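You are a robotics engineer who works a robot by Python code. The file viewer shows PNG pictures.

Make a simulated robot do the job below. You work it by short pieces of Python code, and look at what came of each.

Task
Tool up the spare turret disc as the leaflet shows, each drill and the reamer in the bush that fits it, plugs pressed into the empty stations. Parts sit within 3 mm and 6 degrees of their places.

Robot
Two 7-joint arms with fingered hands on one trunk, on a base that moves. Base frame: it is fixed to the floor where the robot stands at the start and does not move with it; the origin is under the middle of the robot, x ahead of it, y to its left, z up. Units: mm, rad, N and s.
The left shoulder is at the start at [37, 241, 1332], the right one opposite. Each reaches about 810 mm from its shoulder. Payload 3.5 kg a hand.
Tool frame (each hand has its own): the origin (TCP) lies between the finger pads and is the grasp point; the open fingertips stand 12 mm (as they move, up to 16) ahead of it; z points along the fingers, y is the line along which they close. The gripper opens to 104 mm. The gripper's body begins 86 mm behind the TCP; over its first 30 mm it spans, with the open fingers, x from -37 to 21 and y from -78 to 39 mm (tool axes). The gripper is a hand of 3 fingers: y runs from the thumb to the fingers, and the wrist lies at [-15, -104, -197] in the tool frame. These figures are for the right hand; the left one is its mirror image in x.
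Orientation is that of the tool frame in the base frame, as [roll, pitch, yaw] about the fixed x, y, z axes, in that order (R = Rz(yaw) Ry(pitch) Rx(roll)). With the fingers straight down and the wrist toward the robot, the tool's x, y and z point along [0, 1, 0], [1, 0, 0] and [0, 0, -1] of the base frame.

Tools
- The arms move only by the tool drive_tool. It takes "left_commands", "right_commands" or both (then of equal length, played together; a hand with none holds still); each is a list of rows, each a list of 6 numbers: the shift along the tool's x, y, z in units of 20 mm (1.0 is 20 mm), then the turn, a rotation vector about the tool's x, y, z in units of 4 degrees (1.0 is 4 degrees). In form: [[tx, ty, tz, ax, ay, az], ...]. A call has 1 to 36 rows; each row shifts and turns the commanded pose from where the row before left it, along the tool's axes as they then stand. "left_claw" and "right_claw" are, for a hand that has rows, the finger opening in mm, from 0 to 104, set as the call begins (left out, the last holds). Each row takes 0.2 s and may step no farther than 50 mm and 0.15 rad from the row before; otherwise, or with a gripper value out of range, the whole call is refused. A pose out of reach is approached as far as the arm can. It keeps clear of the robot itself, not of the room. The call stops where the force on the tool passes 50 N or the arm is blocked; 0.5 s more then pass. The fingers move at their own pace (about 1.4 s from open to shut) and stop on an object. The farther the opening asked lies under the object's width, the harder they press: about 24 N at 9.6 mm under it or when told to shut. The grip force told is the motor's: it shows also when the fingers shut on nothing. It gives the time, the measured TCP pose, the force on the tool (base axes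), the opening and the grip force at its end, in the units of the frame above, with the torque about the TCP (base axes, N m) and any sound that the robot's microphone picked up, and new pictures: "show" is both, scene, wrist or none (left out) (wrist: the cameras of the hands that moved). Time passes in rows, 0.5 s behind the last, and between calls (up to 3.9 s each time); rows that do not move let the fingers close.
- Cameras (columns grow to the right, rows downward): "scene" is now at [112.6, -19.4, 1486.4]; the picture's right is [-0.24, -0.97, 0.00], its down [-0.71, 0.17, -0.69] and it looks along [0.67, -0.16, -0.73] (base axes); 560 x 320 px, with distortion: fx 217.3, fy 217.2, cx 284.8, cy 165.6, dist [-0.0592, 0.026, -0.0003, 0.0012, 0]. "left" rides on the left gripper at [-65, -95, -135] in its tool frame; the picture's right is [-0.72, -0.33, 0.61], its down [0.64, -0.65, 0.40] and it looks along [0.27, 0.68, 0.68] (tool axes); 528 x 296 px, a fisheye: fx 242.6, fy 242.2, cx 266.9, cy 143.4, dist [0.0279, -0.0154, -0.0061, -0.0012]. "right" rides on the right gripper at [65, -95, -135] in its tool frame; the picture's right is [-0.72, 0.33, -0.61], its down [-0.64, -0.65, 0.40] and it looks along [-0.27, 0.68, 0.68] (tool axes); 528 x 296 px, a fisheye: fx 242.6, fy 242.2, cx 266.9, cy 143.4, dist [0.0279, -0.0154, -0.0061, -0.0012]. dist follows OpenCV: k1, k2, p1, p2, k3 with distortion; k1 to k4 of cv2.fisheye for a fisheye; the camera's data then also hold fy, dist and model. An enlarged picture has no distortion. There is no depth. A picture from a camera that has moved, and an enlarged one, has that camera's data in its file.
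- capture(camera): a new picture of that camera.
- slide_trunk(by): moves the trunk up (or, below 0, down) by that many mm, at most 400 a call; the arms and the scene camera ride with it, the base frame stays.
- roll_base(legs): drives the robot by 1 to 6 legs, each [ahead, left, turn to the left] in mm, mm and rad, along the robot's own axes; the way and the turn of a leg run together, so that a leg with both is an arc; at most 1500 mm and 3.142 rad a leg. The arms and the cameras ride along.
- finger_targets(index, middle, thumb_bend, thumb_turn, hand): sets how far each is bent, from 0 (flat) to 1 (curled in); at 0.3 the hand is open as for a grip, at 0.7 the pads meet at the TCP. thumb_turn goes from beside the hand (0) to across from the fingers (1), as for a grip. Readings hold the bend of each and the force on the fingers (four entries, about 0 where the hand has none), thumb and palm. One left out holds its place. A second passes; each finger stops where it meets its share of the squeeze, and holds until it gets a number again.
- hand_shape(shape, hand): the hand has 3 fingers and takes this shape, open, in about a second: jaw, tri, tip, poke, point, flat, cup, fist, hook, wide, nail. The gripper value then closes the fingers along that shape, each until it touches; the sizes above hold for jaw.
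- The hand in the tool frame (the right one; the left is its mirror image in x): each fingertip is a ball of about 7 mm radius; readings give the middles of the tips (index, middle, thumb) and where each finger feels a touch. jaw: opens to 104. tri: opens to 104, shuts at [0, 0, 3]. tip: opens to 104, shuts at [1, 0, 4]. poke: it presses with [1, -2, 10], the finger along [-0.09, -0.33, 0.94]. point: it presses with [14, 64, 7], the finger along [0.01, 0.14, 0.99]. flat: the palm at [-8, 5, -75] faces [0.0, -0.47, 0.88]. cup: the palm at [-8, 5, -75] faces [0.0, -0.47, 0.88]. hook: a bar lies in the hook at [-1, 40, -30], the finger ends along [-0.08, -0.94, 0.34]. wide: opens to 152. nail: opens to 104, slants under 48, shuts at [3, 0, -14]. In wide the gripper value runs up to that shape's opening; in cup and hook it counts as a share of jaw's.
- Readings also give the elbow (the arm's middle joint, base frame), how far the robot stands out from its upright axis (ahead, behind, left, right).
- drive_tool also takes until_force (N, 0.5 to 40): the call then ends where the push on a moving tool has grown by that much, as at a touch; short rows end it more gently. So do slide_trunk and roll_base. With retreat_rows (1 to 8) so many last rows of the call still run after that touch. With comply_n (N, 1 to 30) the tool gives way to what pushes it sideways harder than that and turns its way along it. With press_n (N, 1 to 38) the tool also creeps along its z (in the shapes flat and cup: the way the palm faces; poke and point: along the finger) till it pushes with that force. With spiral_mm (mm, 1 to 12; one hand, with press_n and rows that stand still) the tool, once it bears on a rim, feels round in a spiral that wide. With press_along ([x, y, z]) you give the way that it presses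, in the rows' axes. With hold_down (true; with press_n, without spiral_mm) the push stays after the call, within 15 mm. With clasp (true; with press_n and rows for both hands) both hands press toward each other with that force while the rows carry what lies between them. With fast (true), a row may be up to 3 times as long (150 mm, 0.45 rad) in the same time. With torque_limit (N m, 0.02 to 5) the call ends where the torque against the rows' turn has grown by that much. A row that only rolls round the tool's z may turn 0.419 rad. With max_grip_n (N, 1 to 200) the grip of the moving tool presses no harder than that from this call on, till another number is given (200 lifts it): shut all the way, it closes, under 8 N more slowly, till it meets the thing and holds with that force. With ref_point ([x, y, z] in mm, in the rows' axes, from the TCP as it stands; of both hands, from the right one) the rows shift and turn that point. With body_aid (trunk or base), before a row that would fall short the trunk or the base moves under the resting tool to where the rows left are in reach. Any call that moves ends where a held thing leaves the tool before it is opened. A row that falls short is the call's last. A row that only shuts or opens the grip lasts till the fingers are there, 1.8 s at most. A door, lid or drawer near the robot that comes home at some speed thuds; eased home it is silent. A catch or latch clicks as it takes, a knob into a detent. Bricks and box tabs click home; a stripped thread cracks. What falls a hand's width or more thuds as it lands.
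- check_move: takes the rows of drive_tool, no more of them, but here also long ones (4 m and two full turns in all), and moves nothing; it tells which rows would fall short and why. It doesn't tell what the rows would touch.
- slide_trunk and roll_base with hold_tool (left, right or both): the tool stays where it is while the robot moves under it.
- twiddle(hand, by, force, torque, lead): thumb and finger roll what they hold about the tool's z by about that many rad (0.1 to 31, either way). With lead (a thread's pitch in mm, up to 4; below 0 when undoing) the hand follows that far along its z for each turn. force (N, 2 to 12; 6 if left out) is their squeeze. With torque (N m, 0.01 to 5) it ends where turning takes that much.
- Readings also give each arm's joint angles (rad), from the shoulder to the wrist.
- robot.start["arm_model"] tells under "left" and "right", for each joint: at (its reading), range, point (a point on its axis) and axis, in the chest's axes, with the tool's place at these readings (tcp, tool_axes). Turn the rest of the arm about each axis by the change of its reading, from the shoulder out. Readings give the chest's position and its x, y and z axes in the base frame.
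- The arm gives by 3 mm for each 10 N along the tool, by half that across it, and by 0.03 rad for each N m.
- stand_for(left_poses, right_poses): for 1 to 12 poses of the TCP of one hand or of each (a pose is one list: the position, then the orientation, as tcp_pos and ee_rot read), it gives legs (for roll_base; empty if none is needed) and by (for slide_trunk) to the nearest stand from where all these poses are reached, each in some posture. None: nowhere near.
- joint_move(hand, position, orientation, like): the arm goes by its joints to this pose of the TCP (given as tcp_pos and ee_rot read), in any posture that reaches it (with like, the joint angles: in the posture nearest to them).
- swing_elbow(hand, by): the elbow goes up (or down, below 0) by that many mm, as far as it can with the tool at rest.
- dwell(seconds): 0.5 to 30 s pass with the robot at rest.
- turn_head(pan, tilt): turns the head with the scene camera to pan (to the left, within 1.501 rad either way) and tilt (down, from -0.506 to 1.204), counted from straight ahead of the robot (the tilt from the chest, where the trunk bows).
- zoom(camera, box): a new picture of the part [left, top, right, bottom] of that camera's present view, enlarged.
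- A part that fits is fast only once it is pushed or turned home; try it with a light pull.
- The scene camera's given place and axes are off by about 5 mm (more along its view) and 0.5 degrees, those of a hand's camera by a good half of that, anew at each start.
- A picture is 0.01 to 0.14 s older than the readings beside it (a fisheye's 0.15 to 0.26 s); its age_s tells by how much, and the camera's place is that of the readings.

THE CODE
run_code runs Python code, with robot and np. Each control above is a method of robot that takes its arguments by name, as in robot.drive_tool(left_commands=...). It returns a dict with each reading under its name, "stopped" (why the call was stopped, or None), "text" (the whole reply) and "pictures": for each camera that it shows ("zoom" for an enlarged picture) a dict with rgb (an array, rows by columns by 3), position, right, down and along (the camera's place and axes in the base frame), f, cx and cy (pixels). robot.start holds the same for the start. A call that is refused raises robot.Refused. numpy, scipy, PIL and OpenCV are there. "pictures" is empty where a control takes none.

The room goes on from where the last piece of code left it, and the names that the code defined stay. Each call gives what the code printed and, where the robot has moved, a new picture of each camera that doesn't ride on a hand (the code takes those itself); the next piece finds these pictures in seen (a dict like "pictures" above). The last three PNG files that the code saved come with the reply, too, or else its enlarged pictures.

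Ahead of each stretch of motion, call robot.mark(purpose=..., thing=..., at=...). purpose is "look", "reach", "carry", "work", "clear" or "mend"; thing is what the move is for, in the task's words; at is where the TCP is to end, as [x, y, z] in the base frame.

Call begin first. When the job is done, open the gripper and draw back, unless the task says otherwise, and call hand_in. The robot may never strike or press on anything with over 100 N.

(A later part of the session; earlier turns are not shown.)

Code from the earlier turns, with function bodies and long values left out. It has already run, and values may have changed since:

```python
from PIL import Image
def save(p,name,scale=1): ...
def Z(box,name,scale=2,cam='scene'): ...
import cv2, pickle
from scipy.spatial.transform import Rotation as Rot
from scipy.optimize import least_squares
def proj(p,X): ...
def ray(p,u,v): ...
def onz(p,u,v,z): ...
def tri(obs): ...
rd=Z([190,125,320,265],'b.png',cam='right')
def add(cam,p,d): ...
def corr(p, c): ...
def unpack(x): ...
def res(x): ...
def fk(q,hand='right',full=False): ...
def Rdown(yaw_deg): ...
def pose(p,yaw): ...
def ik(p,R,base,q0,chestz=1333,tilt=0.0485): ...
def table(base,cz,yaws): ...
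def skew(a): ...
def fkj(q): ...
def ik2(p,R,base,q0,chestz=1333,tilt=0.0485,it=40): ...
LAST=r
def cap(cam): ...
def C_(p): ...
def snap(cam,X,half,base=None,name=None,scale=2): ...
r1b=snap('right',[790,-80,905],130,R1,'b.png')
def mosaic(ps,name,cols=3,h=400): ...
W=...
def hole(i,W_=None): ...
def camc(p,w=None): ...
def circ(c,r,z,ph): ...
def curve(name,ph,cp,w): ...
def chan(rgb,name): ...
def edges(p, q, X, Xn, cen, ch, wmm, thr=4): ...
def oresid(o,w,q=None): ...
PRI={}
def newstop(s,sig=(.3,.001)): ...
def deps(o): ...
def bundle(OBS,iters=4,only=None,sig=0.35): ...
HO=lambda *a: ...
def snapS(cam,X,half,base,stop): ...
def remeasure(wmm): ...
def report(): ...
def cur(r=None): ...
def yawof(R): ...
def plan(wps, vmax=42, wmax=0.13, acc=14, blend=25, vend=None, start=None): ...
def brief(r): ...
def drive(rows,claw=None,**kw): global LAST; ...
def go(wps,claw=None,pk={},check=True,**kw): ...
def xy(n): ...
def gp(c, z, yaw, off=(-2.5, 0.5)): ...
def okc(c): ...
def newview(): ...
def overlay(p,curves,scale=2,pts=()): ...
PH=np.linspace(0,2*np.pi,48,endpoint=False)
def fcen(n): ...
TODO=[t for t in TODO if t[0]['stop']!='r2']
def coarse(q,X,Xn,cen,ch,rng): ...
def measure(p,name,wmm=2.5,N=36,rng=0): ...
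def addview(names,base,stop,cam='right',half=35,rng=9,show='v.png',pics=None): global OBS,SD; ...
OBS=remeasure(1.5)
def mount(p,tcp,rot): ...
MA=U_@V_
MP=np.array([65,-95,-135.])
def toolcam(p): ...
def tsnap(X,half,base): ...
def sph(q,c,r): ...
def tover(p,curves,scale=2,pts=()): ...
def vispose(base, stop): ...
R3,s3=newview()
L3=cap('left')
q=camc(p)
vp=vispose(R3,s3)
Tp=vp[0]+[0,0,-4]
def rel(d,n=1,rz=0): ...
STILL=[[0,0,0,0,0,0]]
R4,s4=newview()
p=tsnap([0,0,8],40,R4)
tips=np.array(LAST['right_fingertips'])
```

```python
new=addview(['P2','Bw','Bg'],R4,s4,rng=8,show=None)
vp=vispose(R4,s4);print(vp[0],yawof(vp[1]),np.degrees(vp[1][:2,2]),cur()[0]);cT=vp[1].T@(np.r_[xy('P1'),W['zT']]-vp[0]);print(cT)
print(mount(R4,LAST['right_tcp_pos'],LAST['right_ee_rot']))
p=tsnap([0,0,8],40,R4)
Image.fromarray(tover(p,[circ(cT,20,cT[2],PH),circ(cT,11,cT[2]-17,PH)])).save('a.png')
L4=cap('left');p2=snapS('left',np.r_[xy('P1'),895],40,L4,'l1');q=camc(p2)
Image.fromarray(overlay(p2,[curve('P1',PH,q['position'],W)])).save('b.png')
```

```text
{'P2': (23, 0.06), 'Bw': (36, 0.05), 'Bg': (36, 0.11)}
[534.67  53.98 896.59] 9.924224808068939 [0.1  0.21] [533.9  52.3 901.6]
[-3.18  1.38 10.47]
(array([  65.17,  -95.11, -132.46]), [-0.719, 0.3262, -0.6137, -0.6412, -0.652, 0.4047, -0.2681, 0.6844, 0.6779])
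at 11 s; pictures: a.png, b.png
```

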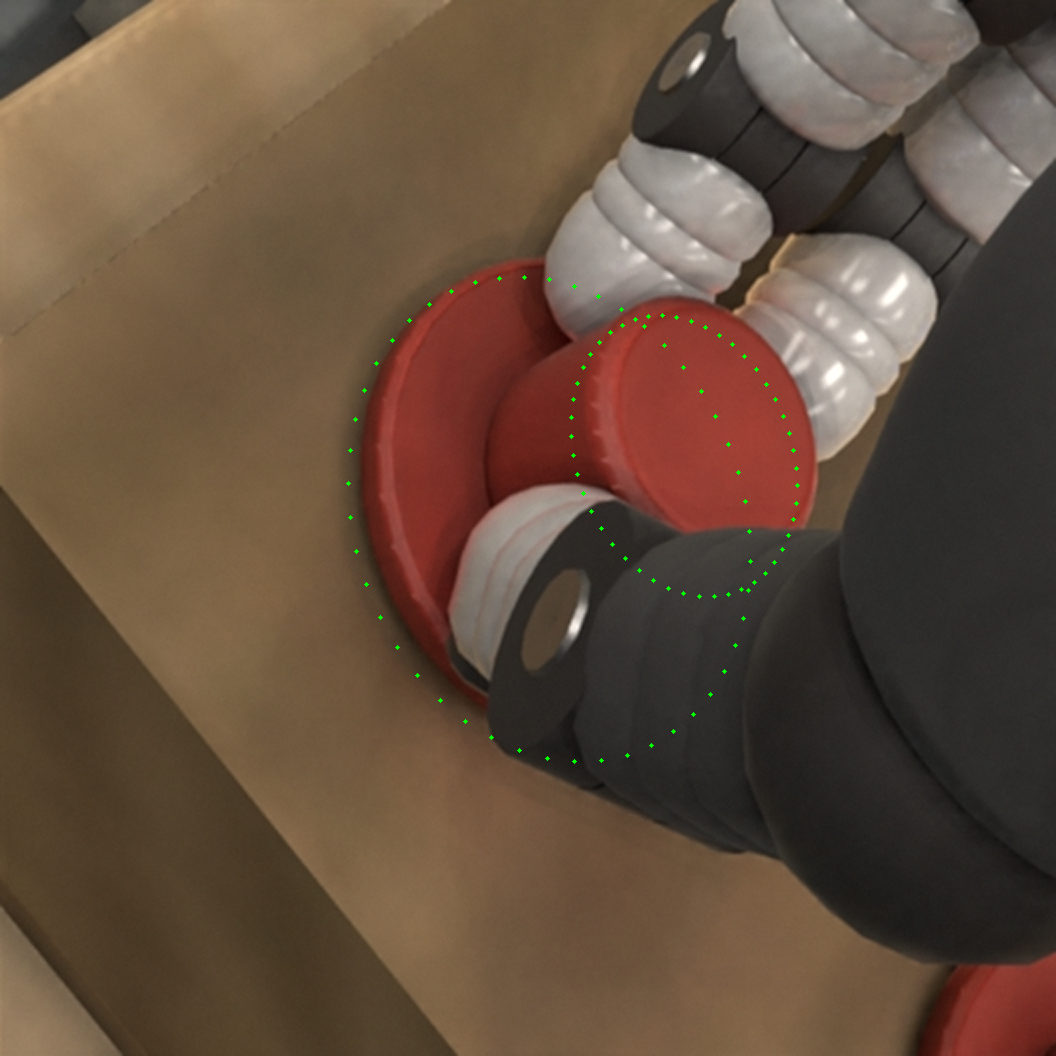

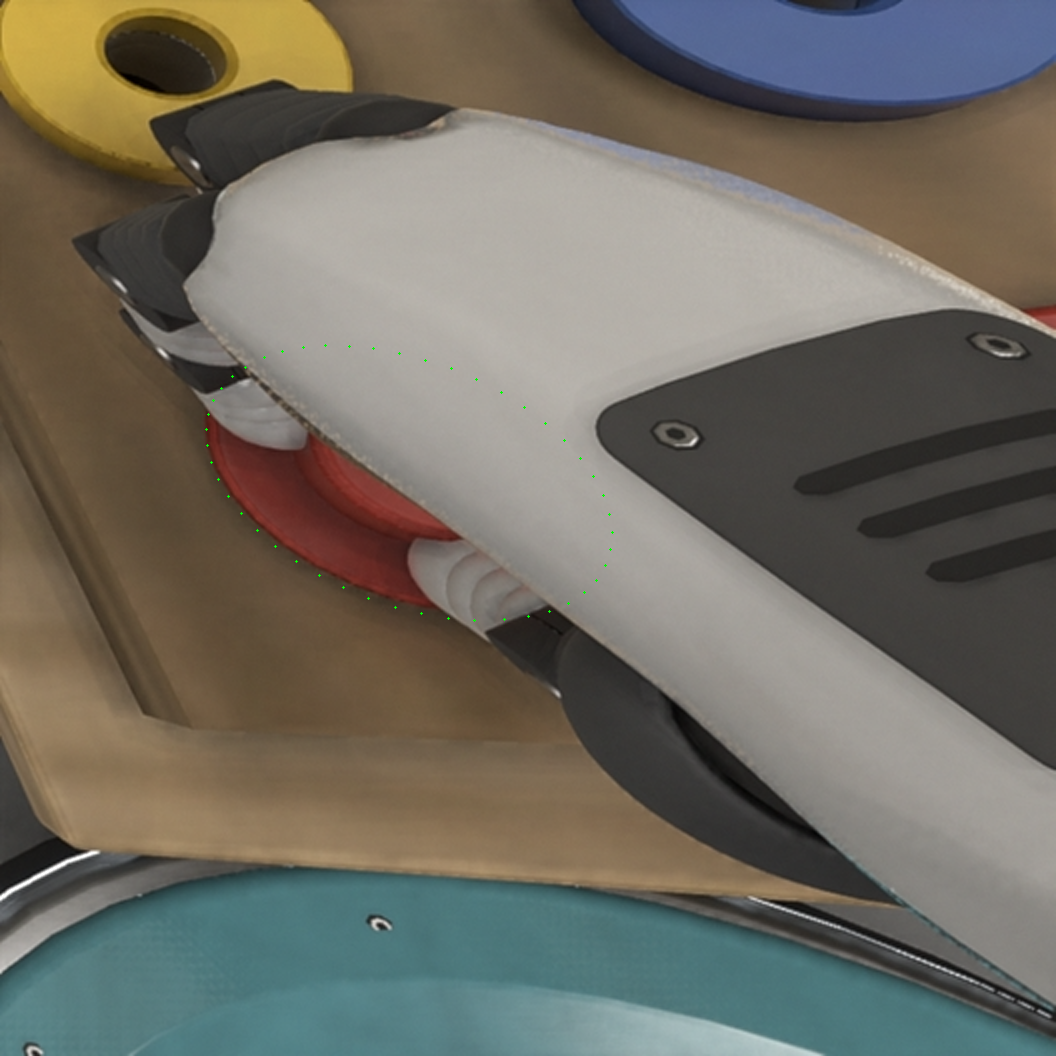

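```python
def campt(pic,name):
    # direction and distance of a feature in camera axes, from its own edges alone
    o=measure(pic,name,1.5,rng=6);q=camc(pic);A=np.c_[q['right'],q['down'],q['along']]
    def f(d):
        q2=dict(q);q2['position']=q['position']-d;return oresid(o,W,q2)
    s=least_squares(f,np.zeros(3),loss='soft_l1',f_scale=.2);return MA@(A.T@(fcen(name)+s.x-q['position']))
for s in ('r2','r3','r4'):
    print(s,[(ns[0],campt(p,ns[0])) for p,ns in TODO if p['stop']==s and ns[0] in('P2','Bw','Bg')])
for s in ('r2','r3','r4'): print(s,np.array([W['%s_%d'%(s,i)] for i in range(3)]),np.degrees([W['%s_%d'%(s,i)] for i in range(3,6)]))
R4b=cap('right');print(R3['position'],R4['position'],R4b['position'],R3['age_s'],R4['age_s'])
Image.fromarray(np.vstack([np.array(Image.fromarray(x['rgb']).resize((1056,592),Image.LANCZOS)) for x in (R3,R4b)])).save('a.png')
```

```text
r2 [('P2', array([-136.72,   76.73,  199.07])), ('Bw', array([-224.93,  122.17,  193.95])), ('Bg', array([-294.18,  101.91,  193.57]))]
r3 [('P2', array([-136.34,   74.46,  149.48])), ('Bw', array([-224.62,  120.83,  145.49])), ('Bg', array([-293.12,  100.99,  144.92]))]
r4 [('P2', array([-137.28,   75.7 ,  148.11])), ('Bw', array([-225.33,  121.58,  143.39])), ('Bg', array([-293.68,  101.31,  142.54]))]
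r2 [ 0.78 -2.9  -2.66] [0.04 0.1  0.03]
r3 [ 0.85  0.12 -0.24] [-0.07  0.11  0.03]
r4 [-0.76  0.05  0.46] [ 0.05 -0.16  0.04]
[ 430.1  101.9 1033.1] [ 429.   100.3 1034. ] [ 429.   100.3 1034. ] 0.252 0.229
at 11 s; pictures: a.png
```

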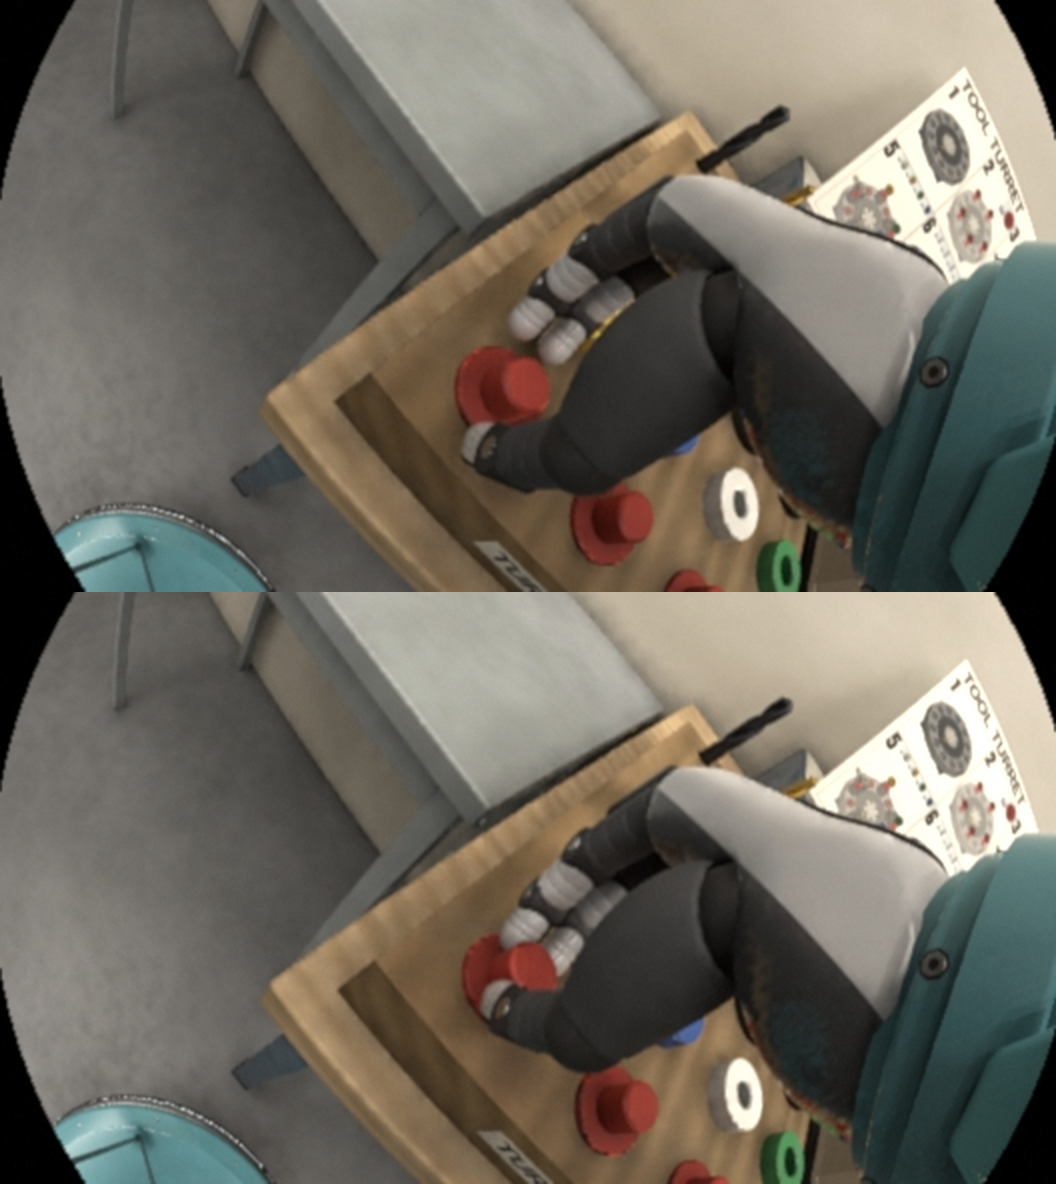

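```python
MPC=MP+MA@np.array([-0.4,0.1,0.])
for s in ('r2','r3'): newstop(s,(4,.003))
for i,(m,s) in enumerate([(-0.4,.7),(0.1,.7),(0,1.5)]): PRI['R_%d'%i]=(m,s)
SD=bundle(OBS,3);report()
def go(wps,claw=None,pk={},check=True,rest=2,**kw):
    rows=plan(wps,**pk)+STILL*rest;print(len(rows),'rows')
    if check:
        c=robot.check_move(right_commands=rows)
        if not okc(c): print('CHECK:',c['text']);raise RuntimeError('not reachable')
    return drive(rows,claw,**kw)
def mark(purpose,thing,at): robot.mark(purpose=purpose,thing=thing,at=[round(float(v),1) for v in at])
p0,_=cur();h=hole(9);tg=gp(h,h[2]+14+36,10)
mark('carry','plug',gp(h,h[2]+14,10))
go([(p0+[0,0,75],10),(np.r_[tg[:2]+[-45,70],990],10),(tg,10)],pk=dict(blend=38,acc=10))
R5,s5=newview();save(R5,'a.png',2)
p=tsnap([0,0,28],55,R5);save(p,'b.png',2)
S5=cap('scene');p2=snapS('scene',tg-[0,0,20],60,S5,'s1');save(p2,'c.png',2)
```

```text
{'dx': ((641.62), 1.26), 'dy': ((-426.31), 1.07), 'zD': ((921.88), 1.06), 'RD': ((120.14), 0.19), 'a0': ((3.03), 0.0), 'rh': ((15.32), 0.03), 'rring': ((77.22), 0.24), 'zT': ((886.77), 1.07), 'rP': ((19.9), 0.04), 'hP': ((2.26), 0.13), 'rB': ((20.87), 0.04), 'hB': ((12.13), 0.09), 'rS': ((24.89), 0.05), 'hS': ((44.62), 0.13), 'rSi': ((16.15), 0.03), 'Bbx': ((595.15), 0.96), 'Bby': ((-27.9), 0.74), 'Bgx': ((579.75), 1.02), 'Bgy': ((-171.05), 0.8), 'Bwx': ((587.47), 0.99), 'Bwy': ((-99.51), 0.76), 'Byx': ((602.94), 0.95), 'Byy': ((43.61), 0.73), 'P1x': ((535.3), 0.92), 'P1y': ((50.84), 0.69), 'P2x': ((527.55), 0.93), 'P2y': ((-20.66), 0.7), 'P3x': ((519.85), 0.95), 'P3y': ((-92.2), 0.72), 'P4x': ((512.07), 0.99), 'P4y': ((-163.72), 0.76), 'P5x': ((763.99), 1.08), 'P5y': ((26.27), 0.88), 'S1x': ((678.19), 1.0), 'S1y': ((35.39), 0.79), 'S2x': ((670.46), 1.01), 'S2y': ((-36.12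), 0.8), 'S3x': ((662.79), 1.03), 'S3y': ((-107.57), 0.82), 'S4x': ((655.17), 1.06), 'S4y': ((-179.21), 0.85)}
L [1.54 0.34 2.96] [-0.32  0.06  0.07] 0.0010279369756316355
R [-0.16 -0.39 -0.58] [0.16 0.27 0.15] -0.0009050944478881335
S [6.23 1.91 2.22] [ 0.17  0.31 -0.15] -0.0010185715838618968
l0 [0.43 0.55 0.7 ] [-0.03 -0.01  0.02] 
l1 [-0.13 -0.48 -0.39] [ 0.    0.02 -0.02] 
r0 [ 0.05  1.33 -0.41] [0.01 0.04 0.01] 
r1 [-0.89 -1.25 -0.02] [-0.02 -0.03 -0.02] 
r2 [ 2.18 -3.4  -4.24] [0.09 0.11 0.12] 
r3 [ 2.79 -0.87 -1.9 ] [-0.13  0.01  0.11] 
r4 [ 0.13 -0.08  0.07] [ 0.03 -0.   -0.01] 
s0 [0.46 0.33 0.17] [ 0.01  0.01 -0.03] 
s1 [-0.02 -0.19 -0.11] [-0.    0.    0.03] 
18 rows
t 15.2 stop: None | tcp [ 711.9 -327.5  971.1] yaw 9.81 tilt [0.03 0.01] F [-0.1, 0.2, 0.7] T [0.01, 0.02, 0.02] gap 15.4 grip 9.4 
   ff [5.2, 3.6, 0.1, 0.0, 8.3, 0.1] tips [[6.7, 13.4, 3.4], [-11.4, 14.7, 3.3], [0.3, -15.6, 1.8]] q [0.461, 1.442, -1.138, 1.778, 0.489, -0.485, 1.178] chest 1396.6
   >> right joints allow a turn about the tool's z of: [2.793, -0.175]
at 15 s; pictures: scene, a.png, b.png, c.png
```

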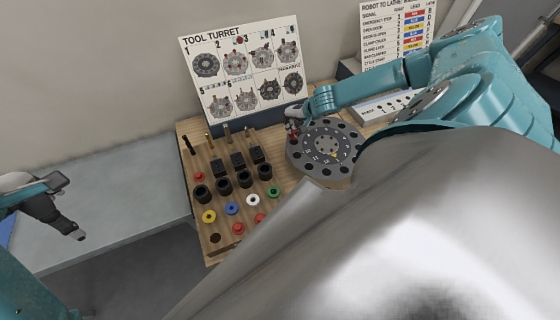

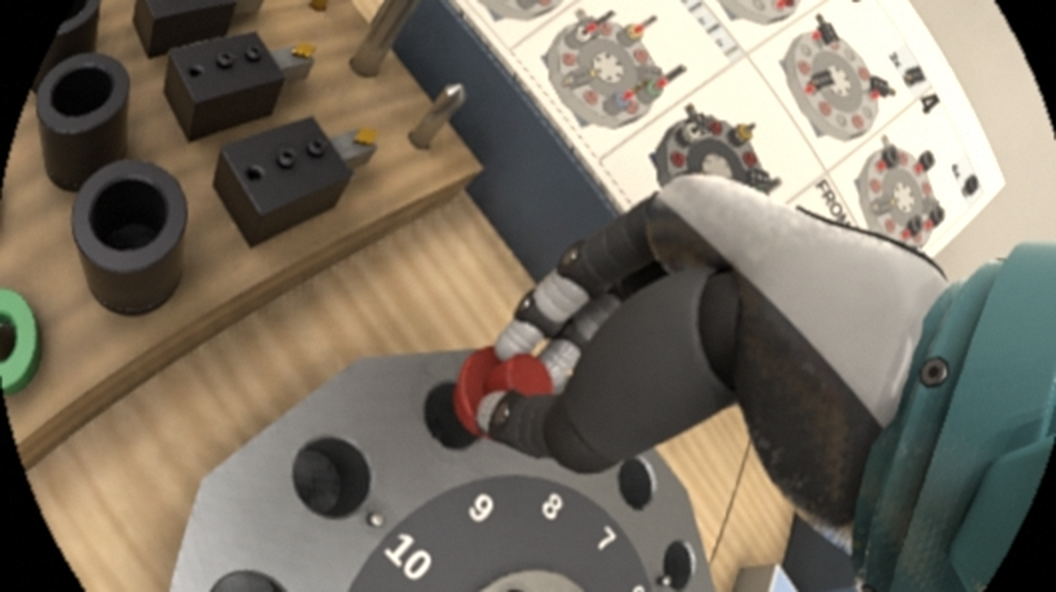

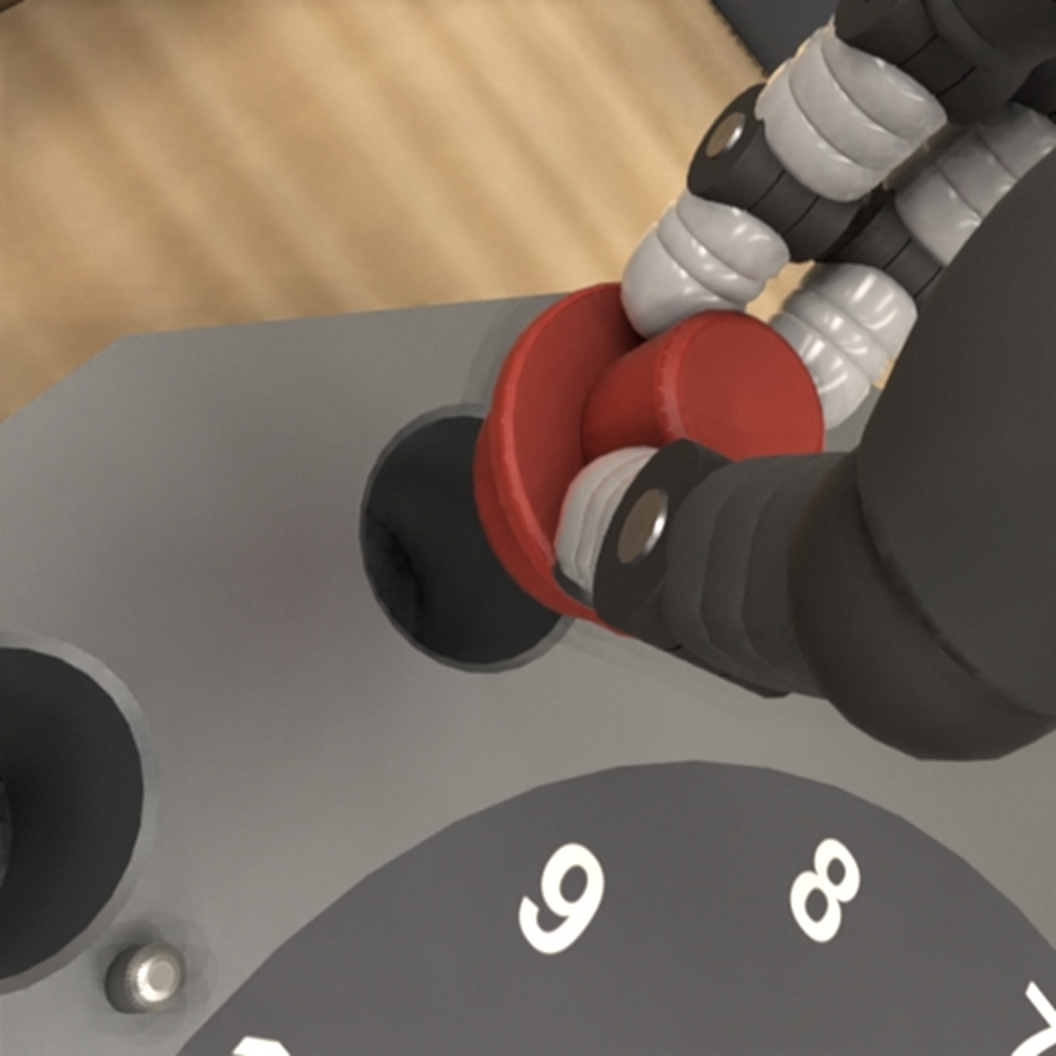

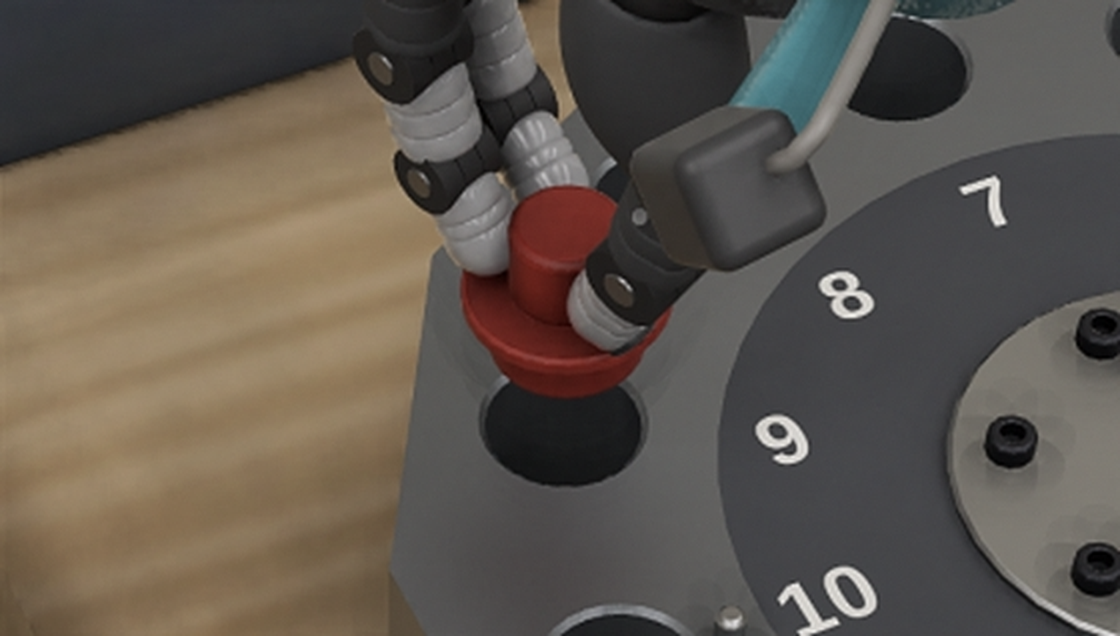

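```python
newstop('s5',(1,.0012))
addview(HO(9,10,8,7)+['ring','S4','S4i'],R5,s5,rng=6)
pd_=snapS('scene',[W['dx'],W['dy'],W['zD']],140,S5,'s5')
addview(None,S5,'s5',pics=[(pd_,HO(1,4,5,9,10,11,12)+['ring'])],rng=3,show=None)
p['stop']=s5;p2['stop']='s5'
vp=vispose(R5,s5);print(vp[0],yawof(vp[1]),np.degrees(vp[1][:2,2]),cur()[0]);report()
def frameof(x): return np.array(x[:3]),Rot.from_rotvec([x[3],x[4],0]).as_matrix()
def silh(model,x,q,N=48):
    # model: list of (r,z0,z1) cylinders in the part's frame (z up); gives outline points, tangents, inner points
    c,R=frameof(x);cp=R.T@(q['position']-c);ph=np.linspace(0,2*np.pi,N,endpoint=False);hulls=[];pts=[]
    w=lambda X:np.atleast_2d(X)@R.T+c
    for r,z0,z1 in model:
        u=proj(q,w(np.r_[circ([0,0],r,z0,PH),circ([0,0],r,z1,PH)]));hulls.append(cv2.convexHull(u.astype(np.float32)))
    for k,(r,z0,z1) in enumerate(model):
        near=np.cos(ph)*cp[0]+np.sin(ph)*cp[1]>r
        X=circ([0,0],r,np.where(near,z0,z1),ph);T=np.c_[-np.sin(ph),np.cos(ph),0*ph]
        a=np.arctan2(cp[1],cp[0]);b=np.arccos(min(1,r/np.hypot(*cp[:2])));zz=np.arange(z0+1.5,z1-1,2.)
        for sg in (1,-1):
            X=np.r_[X,circ([0,0],r,zz,a+sg*b+0*zz)];T=np.r_[T,np.tile([0,0,1.],(len(zz),1))]
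        u=proj(q,w(X))
        for Xi,Ti,ui in zip(X,T,u):
            if all(cv2.pointPolygonTest(hulls[j],(float(ui[0]),float(ui[1])),True)<-1 for j in range(len(model)) if j!=k): pts.append(np.r_[Xi,Ti,0,0,Xi[2]+(z0+z1-2*Xi[2])*0.05])
    return np.array(pts)
def fitpart(model,x0,pics,chn,prior=(5,5,5,.15,.15),ws=(3,1.5,1.,.8),show='w.png',cams=None):
    x=np.array(x0,float);qs=cams or [camc(p) for p in pics]
    for wmm in ws:
        D=[];c,R=frameof(x)
        for p,q in zip(pics,qs):
            S=silh(model,x,q);X=S[:,:3]@R.T+c;Xn=X+0.05*S[:,3:6]@R.T;cen=S[:,6:9]@R.T+c
            ob,n,sc,ok,d=edges(p,q,X,Xn,cen,chn(p) if callable(chn) else chan(p['rgb'],chn),wmm,thr=5);D.append((q,S[ok,:3],ob[ok],n[ok],sc[ok]))
        def f(x):
            c,R=frameof(x);return np.concatenate([((proj(q,S@R.T+c)-ob)*n).sum(1)/sc for q,S,ob,n,sc in D if len(S)]+[0.3*(x-x0)/prior])
        s=least_squares(f,x,loss='cauchy',f_scale=max(.15,wmm/6),x_scale=[1,1,1,.03,.03]);x=s.x
    sd_=0.3*np.sqrt(np.diag(np.linalg.inv(s.jac.T@s.jac)))
    print('fit',x[:3],'tilt deg',np.degrees(x[3:]),'sd',sd_[:3],np.degrees(sd_[3:]),'n',[len(d[1]) for d in D],'med',round(float(np.median(np.abs(s.fun[:-5]))),2))
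    if show:
        c,R=frameof(x);ims=[]
        for p,q,d in zip(pics,qs,D):
            im=cv2.resize(p['rgb'],None,fx=2,fy=2,interpolation=cv2.INTER_CUBIC).copy()
            for u in proj(q,silh(model,x,q)[:,:3]@R.T+c): cv2.circle(im,(int(round(u[0]*2+.5)),int(round(u[1]*2+.5))),3,(0,255,0),-1)
            for u in d[2]: cv2.circle(im,(int(round(u[0]*2+.5)),int(round(u[1]*2+.5))),2,(255,0,255),-1)
            ims.append(im)
        mosaic(ims,show,cols=len(ims),h=640)
    return x
pw=tsnap([-2.5,0,12],32,R5);pw['stop']=s5
c0=vp[0]+vp[1]@[-2.5,.6,13];ps_=snapS('scene',c0,35,S5,'s5')
MPLUG=[(20,0,2.5),(10.8,2.5,16.6),(15,-14,0)]
x=fitpart(MPLUG,np.r_[c0,0,0],[pw,ps_],'P');print(vp[1].T@(x[:3]-vp[0]),hole(9))
```

```text
{'h9': (28, 0.18), 'h10': (35, 0.35), 'h7': (22, 0.26), 'S4': (18, 0.09), 'S4i': (36, 0.09)}
{'h1': (36, 0.14), 'h4': (36, 0.16), 'h5': (36, 0.24), 'h9': (32, 0.25), 'h10': (36, 0.1), 'h11': (36, 0.12), 'h12': (36, 0.16)}
[ 713.04 -326.98  971.34] 9.898825588135448 [0.07 0.05] [ 711.9 -327.5  971.1]
{'dx': ((641.49), 0.99), 'dy': ((-426.25), 0.77), 'zD': ((921.78), 0.97), 'RD': ((120.09), 0.13), 'a0': ((3.03), 0.0), 'rh': ((15.33), 0.02), 'rring': ((77.2), 0.22), 'zT': ((886.4), 0.97), 'rP': ((19.91), 0.03), 'hP': ((2.28), 0.13), 'rB': ((20.88), 0.03), 'hB': ((12.12), 0.09), 'rS': ((24.9), 0.04), 'hS': ((44.55), 0.12), 'rSi': ((16.17), 0.03), 'Bbx': ((595.31), 0.89), 'Bby': ((-27.97), 0.66), 'Bgx': ((579.85), 0.9), 'Bgy': ((-171.15), 0.67), 'Bwx': ((587.6), 0.89), 'Bwy': ((-99.61), 0.66), 'Byx': ((603.12), 0.89), 'Byy': ((43.56), 0.67), 'P1x': ((535.45), 0.88), 'P1y': ((50.81), 0.66), 'P2x': ((527.67), 0.88), 'P2y': ((-20.72), 0.65), 'P3x': ((519.95), 0.88), 'P3y': ((-92.26), 0.65), 'P4x': ((512.16), 0.89), 'P4y': ((-163.81), 0.66), 'P5x': ((764.24),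 0.95), 'P5y': ((26.16), 0.72), 'S1x': ((678.43), 0.91), 'S1y': ((35.32), 0.68), 'S2x': ((670.68), 0.9), 'S2y': ((-36.24), 0.68), 'S3x': ((662.97), 0.91), 'S3y': ((-107.7), 0.68), 'S4x': ((655.35), 0.91), 'S4y': ((-179.39), 0.69)}
L [1.56 0.37 3.26] [-0.31  0.08  0.07] 0.0009620837615136939
R [-0.13 -0.38 -0.67] [0.18 0.25 0.17] -0.00029973315690772656
S [6.45 1.97 2.17] [ 0.17  0.3  -0.13] -0.0006918376191647894
l0 [0.42 0.57 0.7 ] [-0.03 -0.01  0.03] 
l1 [-0.11 -0.5  -0.36] [ 0.    0.02 -0.02] 
r0 [-0.14  1.57 -0.25] [-0.01  0.06  0.01] 
r1 [-0.81 -1.02  0.15] [-0.05 -0.01 -0.01] 
r2 [ 2.05 -3.36 -4.04] [0.06 0.14 0.12] 
r3 [ 2.64 -0.81 -1.7 ] [-0.15  0.03  0.11] 
r4 [ 0.07 -0.06  0.09] [ 0.02 -0.01 -0.  ] 
r5 [ 0.09 -0.09 -0.07] [ 0.04 -0.03 -0.02] 
s0 [0.31 0.43 0.21] [ 0.01  0.02 -0.05] 
s1 [-0.04 -0.17 -0.05] [0.   0.   0.03] 
s5 [ 0.29 -0.19 -0.15] [-0.01 -0.01  0.01] 
fit [ 714.19 -329.88  957.71] tilt deg [-3.18 -1.24] sd [0.43 0.26 0.61] [0.66 0.76] n [41, 48] med 0.08
[-3.06  0.62 13.62] [ 712.37 -329.32  921.78]
at 15 s; pictures: v.png, w.png
```

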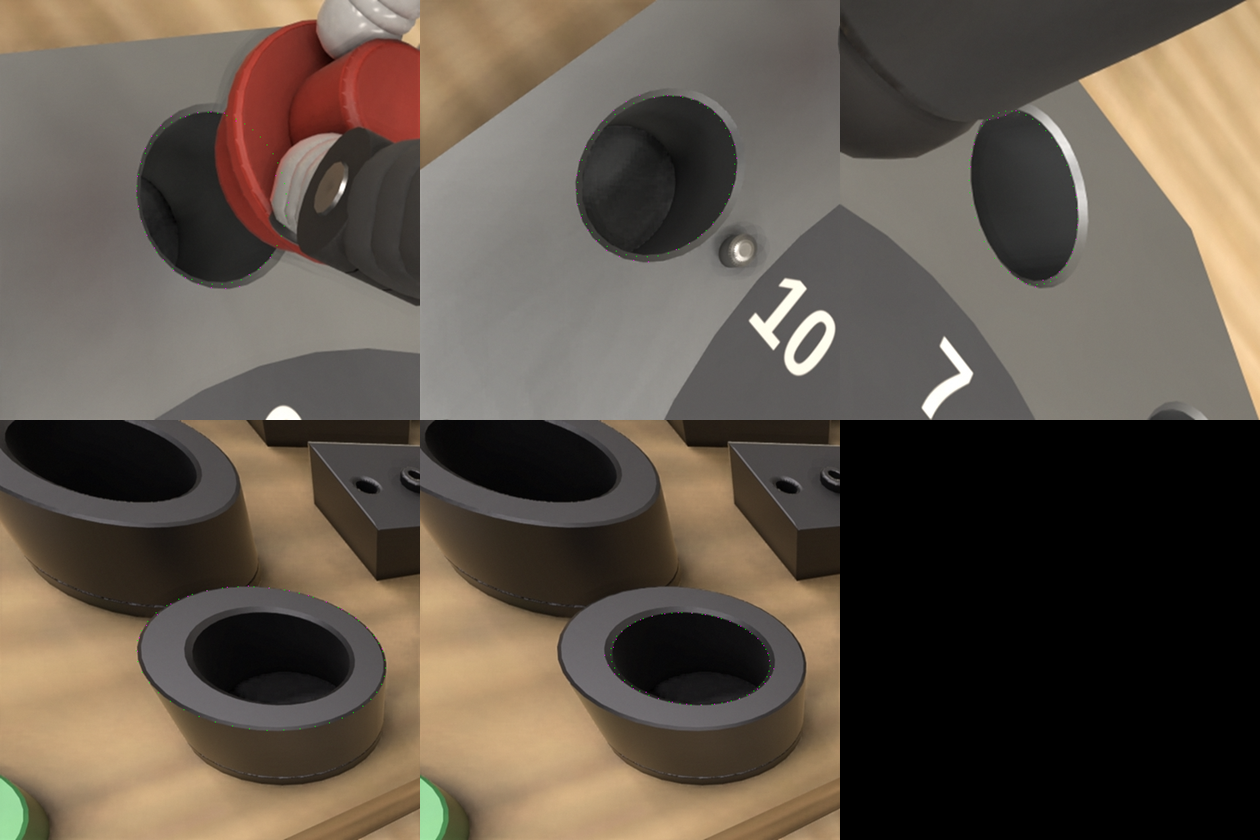

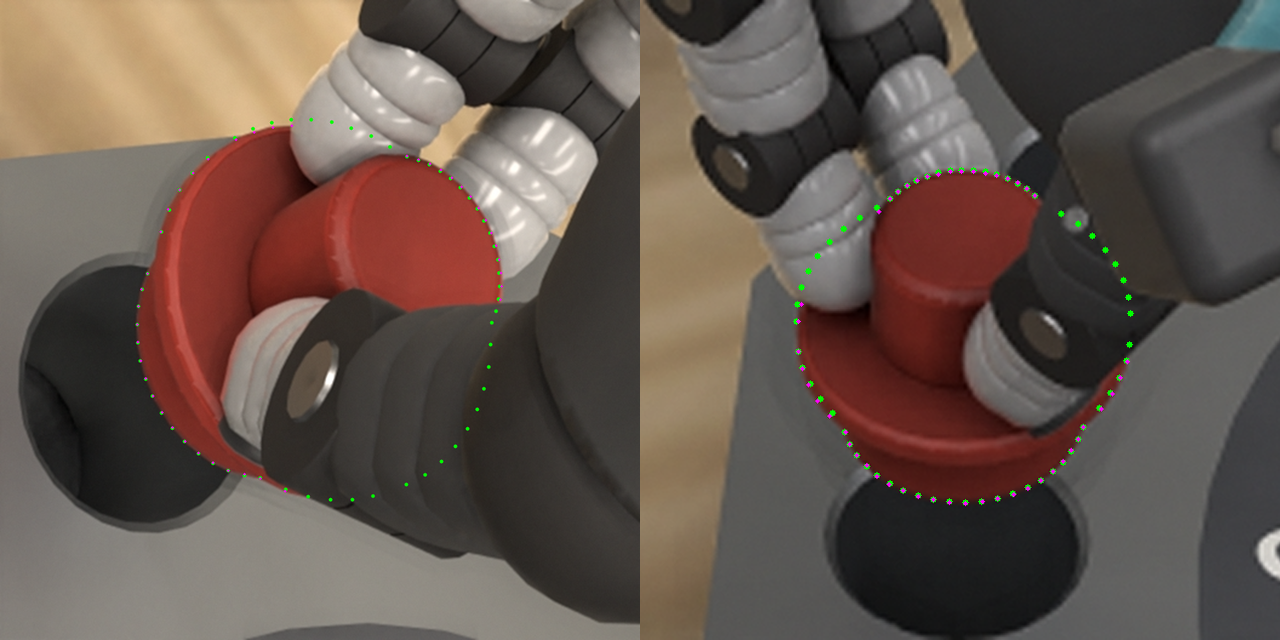

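```python
def score(model,x,pics,chn,wmm=.8):
    c,R=frameof(x);out=[]
    for p in pics:
        q=camc(p);S=silh(model,x,q);X=S[:,:3]@R.T+c
        ob,n,sc,ok,d=edges(p,q,X,X+0.05*S[:,3:6]@R.T,S[:,6:9]@R.T+c,chan(p['rgb'],chn),wmm,thr=5);out+=list(np.where(ok,np.abs(d),wmm))
    return np.mean(np.minimum(out,.5))
pk_=[(p,ns[0]) for p,ns in TODO if p['stop'] in('r2','r3','r4') and ns[0] in('P1','P2') and not(p['stop']=='r4' and ns[0]=='P1')]
best=sorted((np.mean([score([(19.9,0,2.3),(rk,2.3,hk)],np.r_[xy(n),W['zT'],0,0],[p],'P') for p,n in pk_]),rk,hk) for rk in(10,10.4,10.7,11) for hk in (16,16.5,17,17.5,18));print(best[:4])
rk,hk=best[0][1:]
for rs,Ls in((15,10),(15,12),(15,14),(15,16),(14.5,14)):
    m=[(19.9,0,2.3),(rk,2.3,hk),(rs,-Ls,0)];x=fitpart(m,np.r_[c0,0,0],[pw,ps_],'P',show=None);print(rs,Ls,score(m,x,[pw,ps_],'P'))
save(pw,'a.png',2)
```

```text
[(np.float64(0.14188020993880385), 10.7, 18), (np.float64(0.1603296093288157), 11, 17.5), (np.float64(0.17319803777051354), 11, 18), (np.float64(0.21294731699960917), 10.4, 18)]
fit [ 713.28 -329.49  956.31] tilt deg [0.77 5.69] sd [0.55 0.32 0.77] [1.31 1.63] n [47, 43] med 0.15
15 10 0.28289621612183713
fit [ 714.44 -330.09  955.72] tilt deg [-1.79  1.38] sd [0.31 0.16 0.47] [0.71 0.73] n [44, 50] med 0.09
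15 12 0.20863527007015825
fit [ 714.5  -330.11  956.79] tilt deg [-4.66 -3.6 ] sd [0.34 0.2  0.49] [0.54 0.55] n [43, 47] med 0.05
15 14 0.2017733458202024
fit [ 714.41 -330.04  957.68] tilt deg [-6.7  -6.97] sd [0.43 0.25 0.6 ] [0.69 0.56] n [38, 44] med 0.09
15 16 0.2561909886268012
fit [ 714.55 -330.15  956.23] tilt deg [-3.43 -1.24] sd [0.31 0.17 0.44] [0.67 0.59] n [45, 49] med 0.05
14.5 14 0.20100038137394702
at 15 s; pictures: a.png
```

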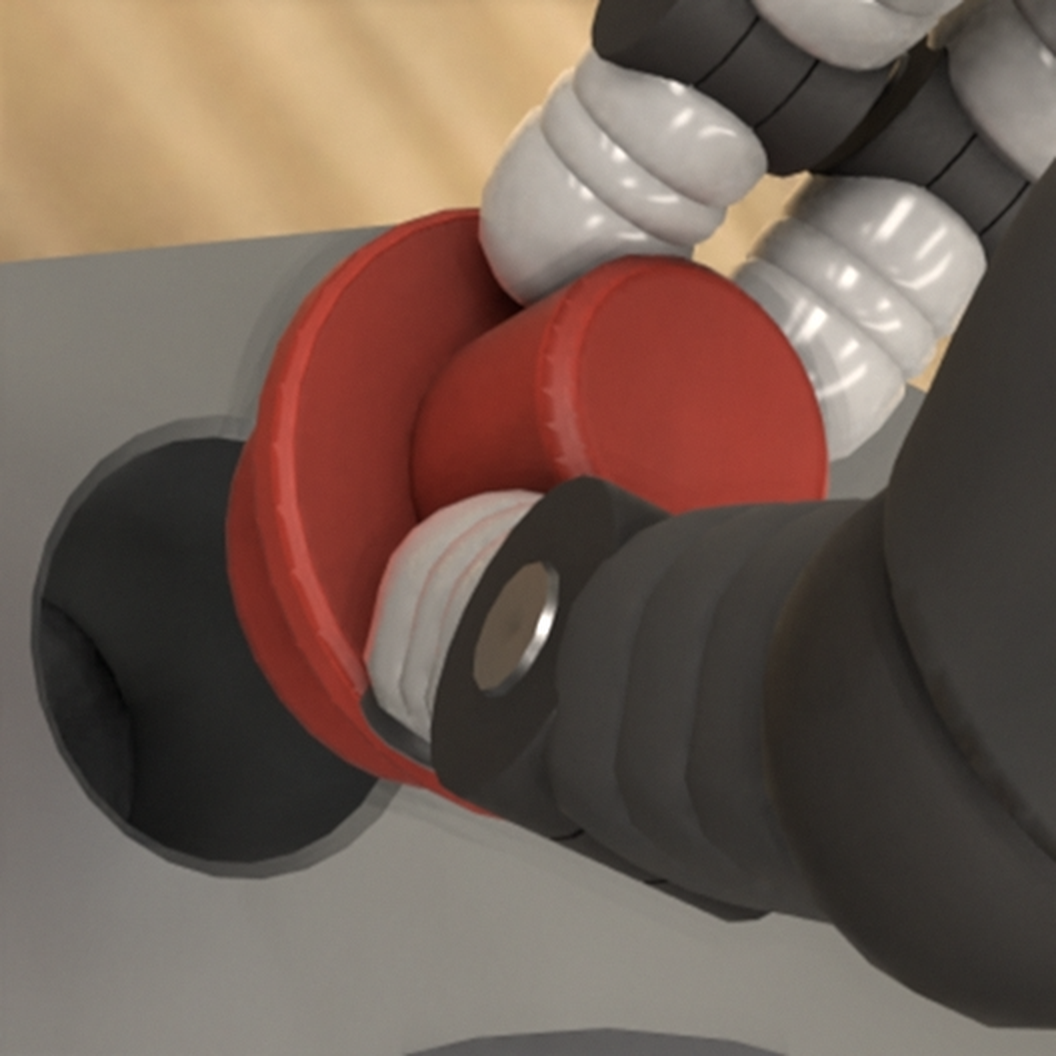

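```python
ims=[]
for rs,Ls in((15,12),(15,14)):
    m=[(19.9,0,2.3),(10.8,2.3,17.8),(rs,-Ls,0)];x=fitpart(m,np.r_[c0,0,0],[pw,ps_],'P',show=None);c,R=frameof(x)
    for p in (pw,ps_): ims.append(overlay(p,[circ([0,0],r,z,np.linspace(0,6.28,120))@R.T+c for r,z in((19.9,0),(19.2,3),(10.9,3),(10,18),(rs,-Ls))]))
p=[p for p,n in pk_ if p['stop']=='r3' and n=='P1'][0]
Image.fromarray(overlay(p,[circ(xy('P1'),r,W['zT']+z,np.linspace(0,6.28,120)) for r,z in((19.9,0),(19.2,3),(10.9,3),(10,18))])[200:850,150:850]).save('c.png')
Image.fromarray(np.hstack([ims[0][150:850,180:880],ims[2][150:850,180:880]])).save('a.png')
Image.fromarray(np.hstack([ims[1][130:550,350:770],ims[3][130:550,350:770]])).resize((1260,630),Image.LANCZOS).save('b.png')
```

```text
fit [ 714.41 -330.08  955.78] tilt deg [-1.73  1.44] sd [0.3  0.16 0.45] [0.69 0.72] n [44, 50] med 0.07
fit [ 714.48 -330.1   956.84] tilt deg [-4.59 -3.52] sd [0.34 0.2  0.48] [0.55 0.55] n [43, 47] med 0.05
at 15 s; pictures: c.png, a.png, b.png
```

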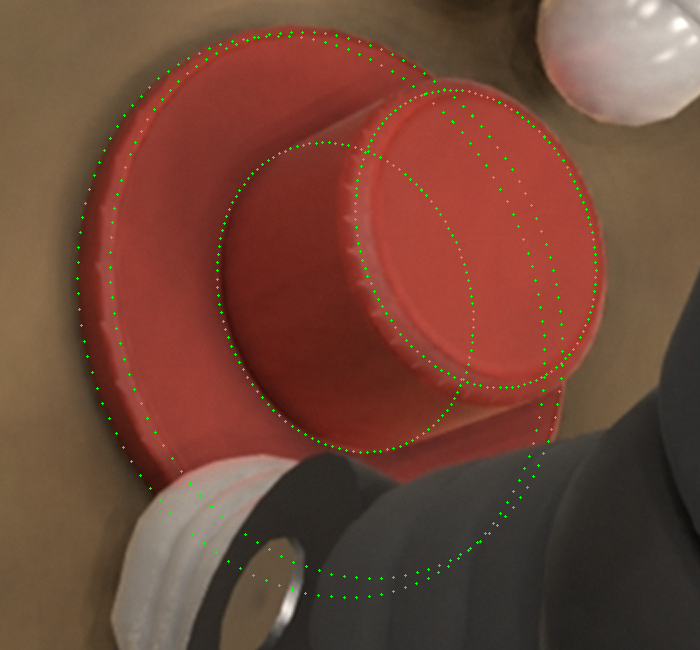

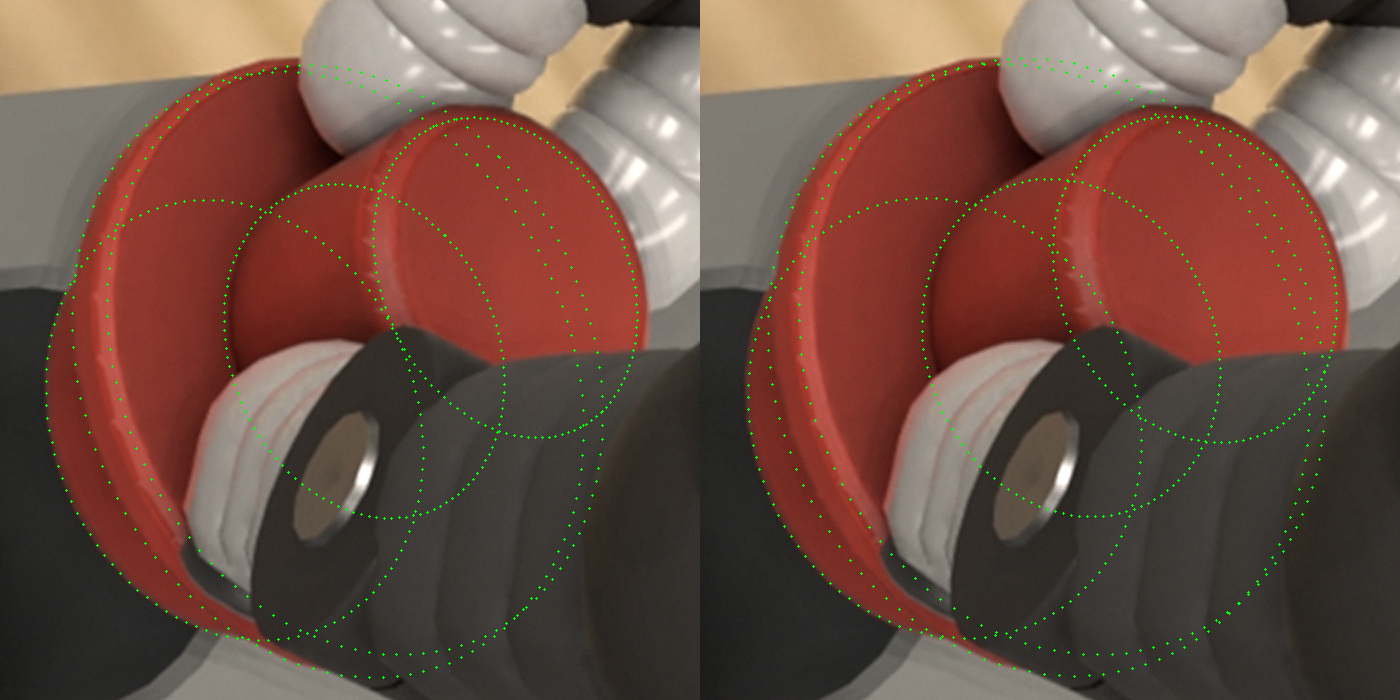

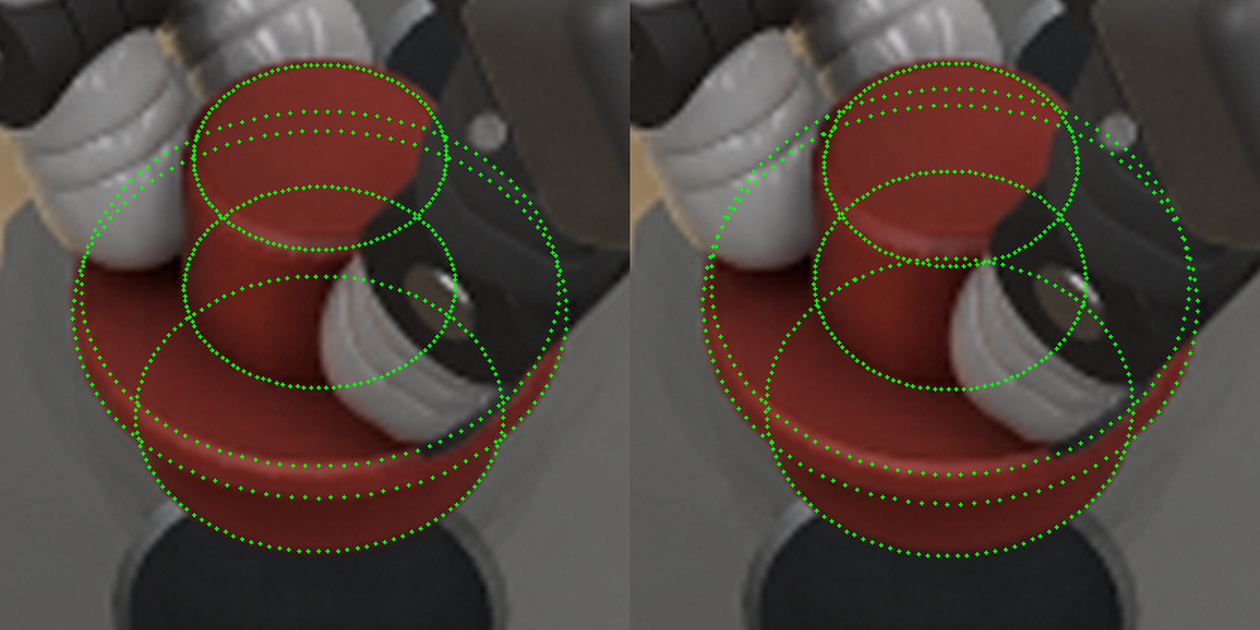

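```python
MPLUG=[(19.9,0,2.3),(10.8,2.3,17.8),(15,-12,0)]
x=fitpart(MPLUG,np.r_[c0,0,0],[pw,ps_],'P',show=None);c,R=frameof(x);tip=c+R@[0,0,-12]
def insert_rows(vp,tip,h,depth,step=3.,gap=3.,Rt=None):
    # bring the part's lower end over the hole, then straight down
    d=h+[0,0,gap]-tip;Rt=vp[1] if Rt is None else Rt
    rows=plan([(vp[0]+d*[1,1,.55],Rt),(vp[0]+d,Rt)],vmax=5,acc=5,blend=4,start=vp)
    dn=Rt.T@np.array([0,0,-(gap+depth)]);return rows+rel(dn,int(np.ceil((gap+depth)/step)))
print(hole(9)-tip,'seat tcp z',cur()[0][2]-(c[2]-W['zD']))
r=drive(insert_rows(vp,tip,hole(9),12.5),until_force=8)
def shot(X=(-2.5,0,12),half=40,name='a.png'):
    b=cap('right');p=tsnap(X,half,b);save(p,name,2);return b,p
b,p=shot()
```

```text
fit [ 714.41 -330.08  955.78] tilt deg [-1.73  1.44] sd [0.3  0.16 0.45] [0.69 0.72] n [44, 50] med 0.07
[ -1.74   1.12 -22.  ] seat tcp z 937.1053945895839
t 17.5 stop: stopped in row 9 (right hand): the force on the tool changed by as much as was asked; the commanded pose now lies on the row's line, as far along as the tool got | tcp [ 709.3 -325.4  947.9] yaw 9.81 tilt [ 0.05 -0.11] F [0.3, -0.9, 0.1] T [0.01, 0.01, 0.03] gap 16.5 grip 15.9 
   ff [8.8, 6.8, 0.0, 0.0, 13.4, 0.0] tips [[5.9, 11.2, 3.1], [-11.2, 14.1, 2.7], [0.3, -15.6, 1.8]] q [0.424, 1.384, -1.134, 1.719, 0.414, -0.463, 1.223] chest 1396.6
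   >> right joints allow a turn about the tool's z of: [3.142, -0.175]
   >> stopped in row 9 (right hand): the force on the tool changed by as much as was asked; the commanded pose now lies on the row's line, as far along as the tool got
at 17 s; pictures: scene, a.png
```

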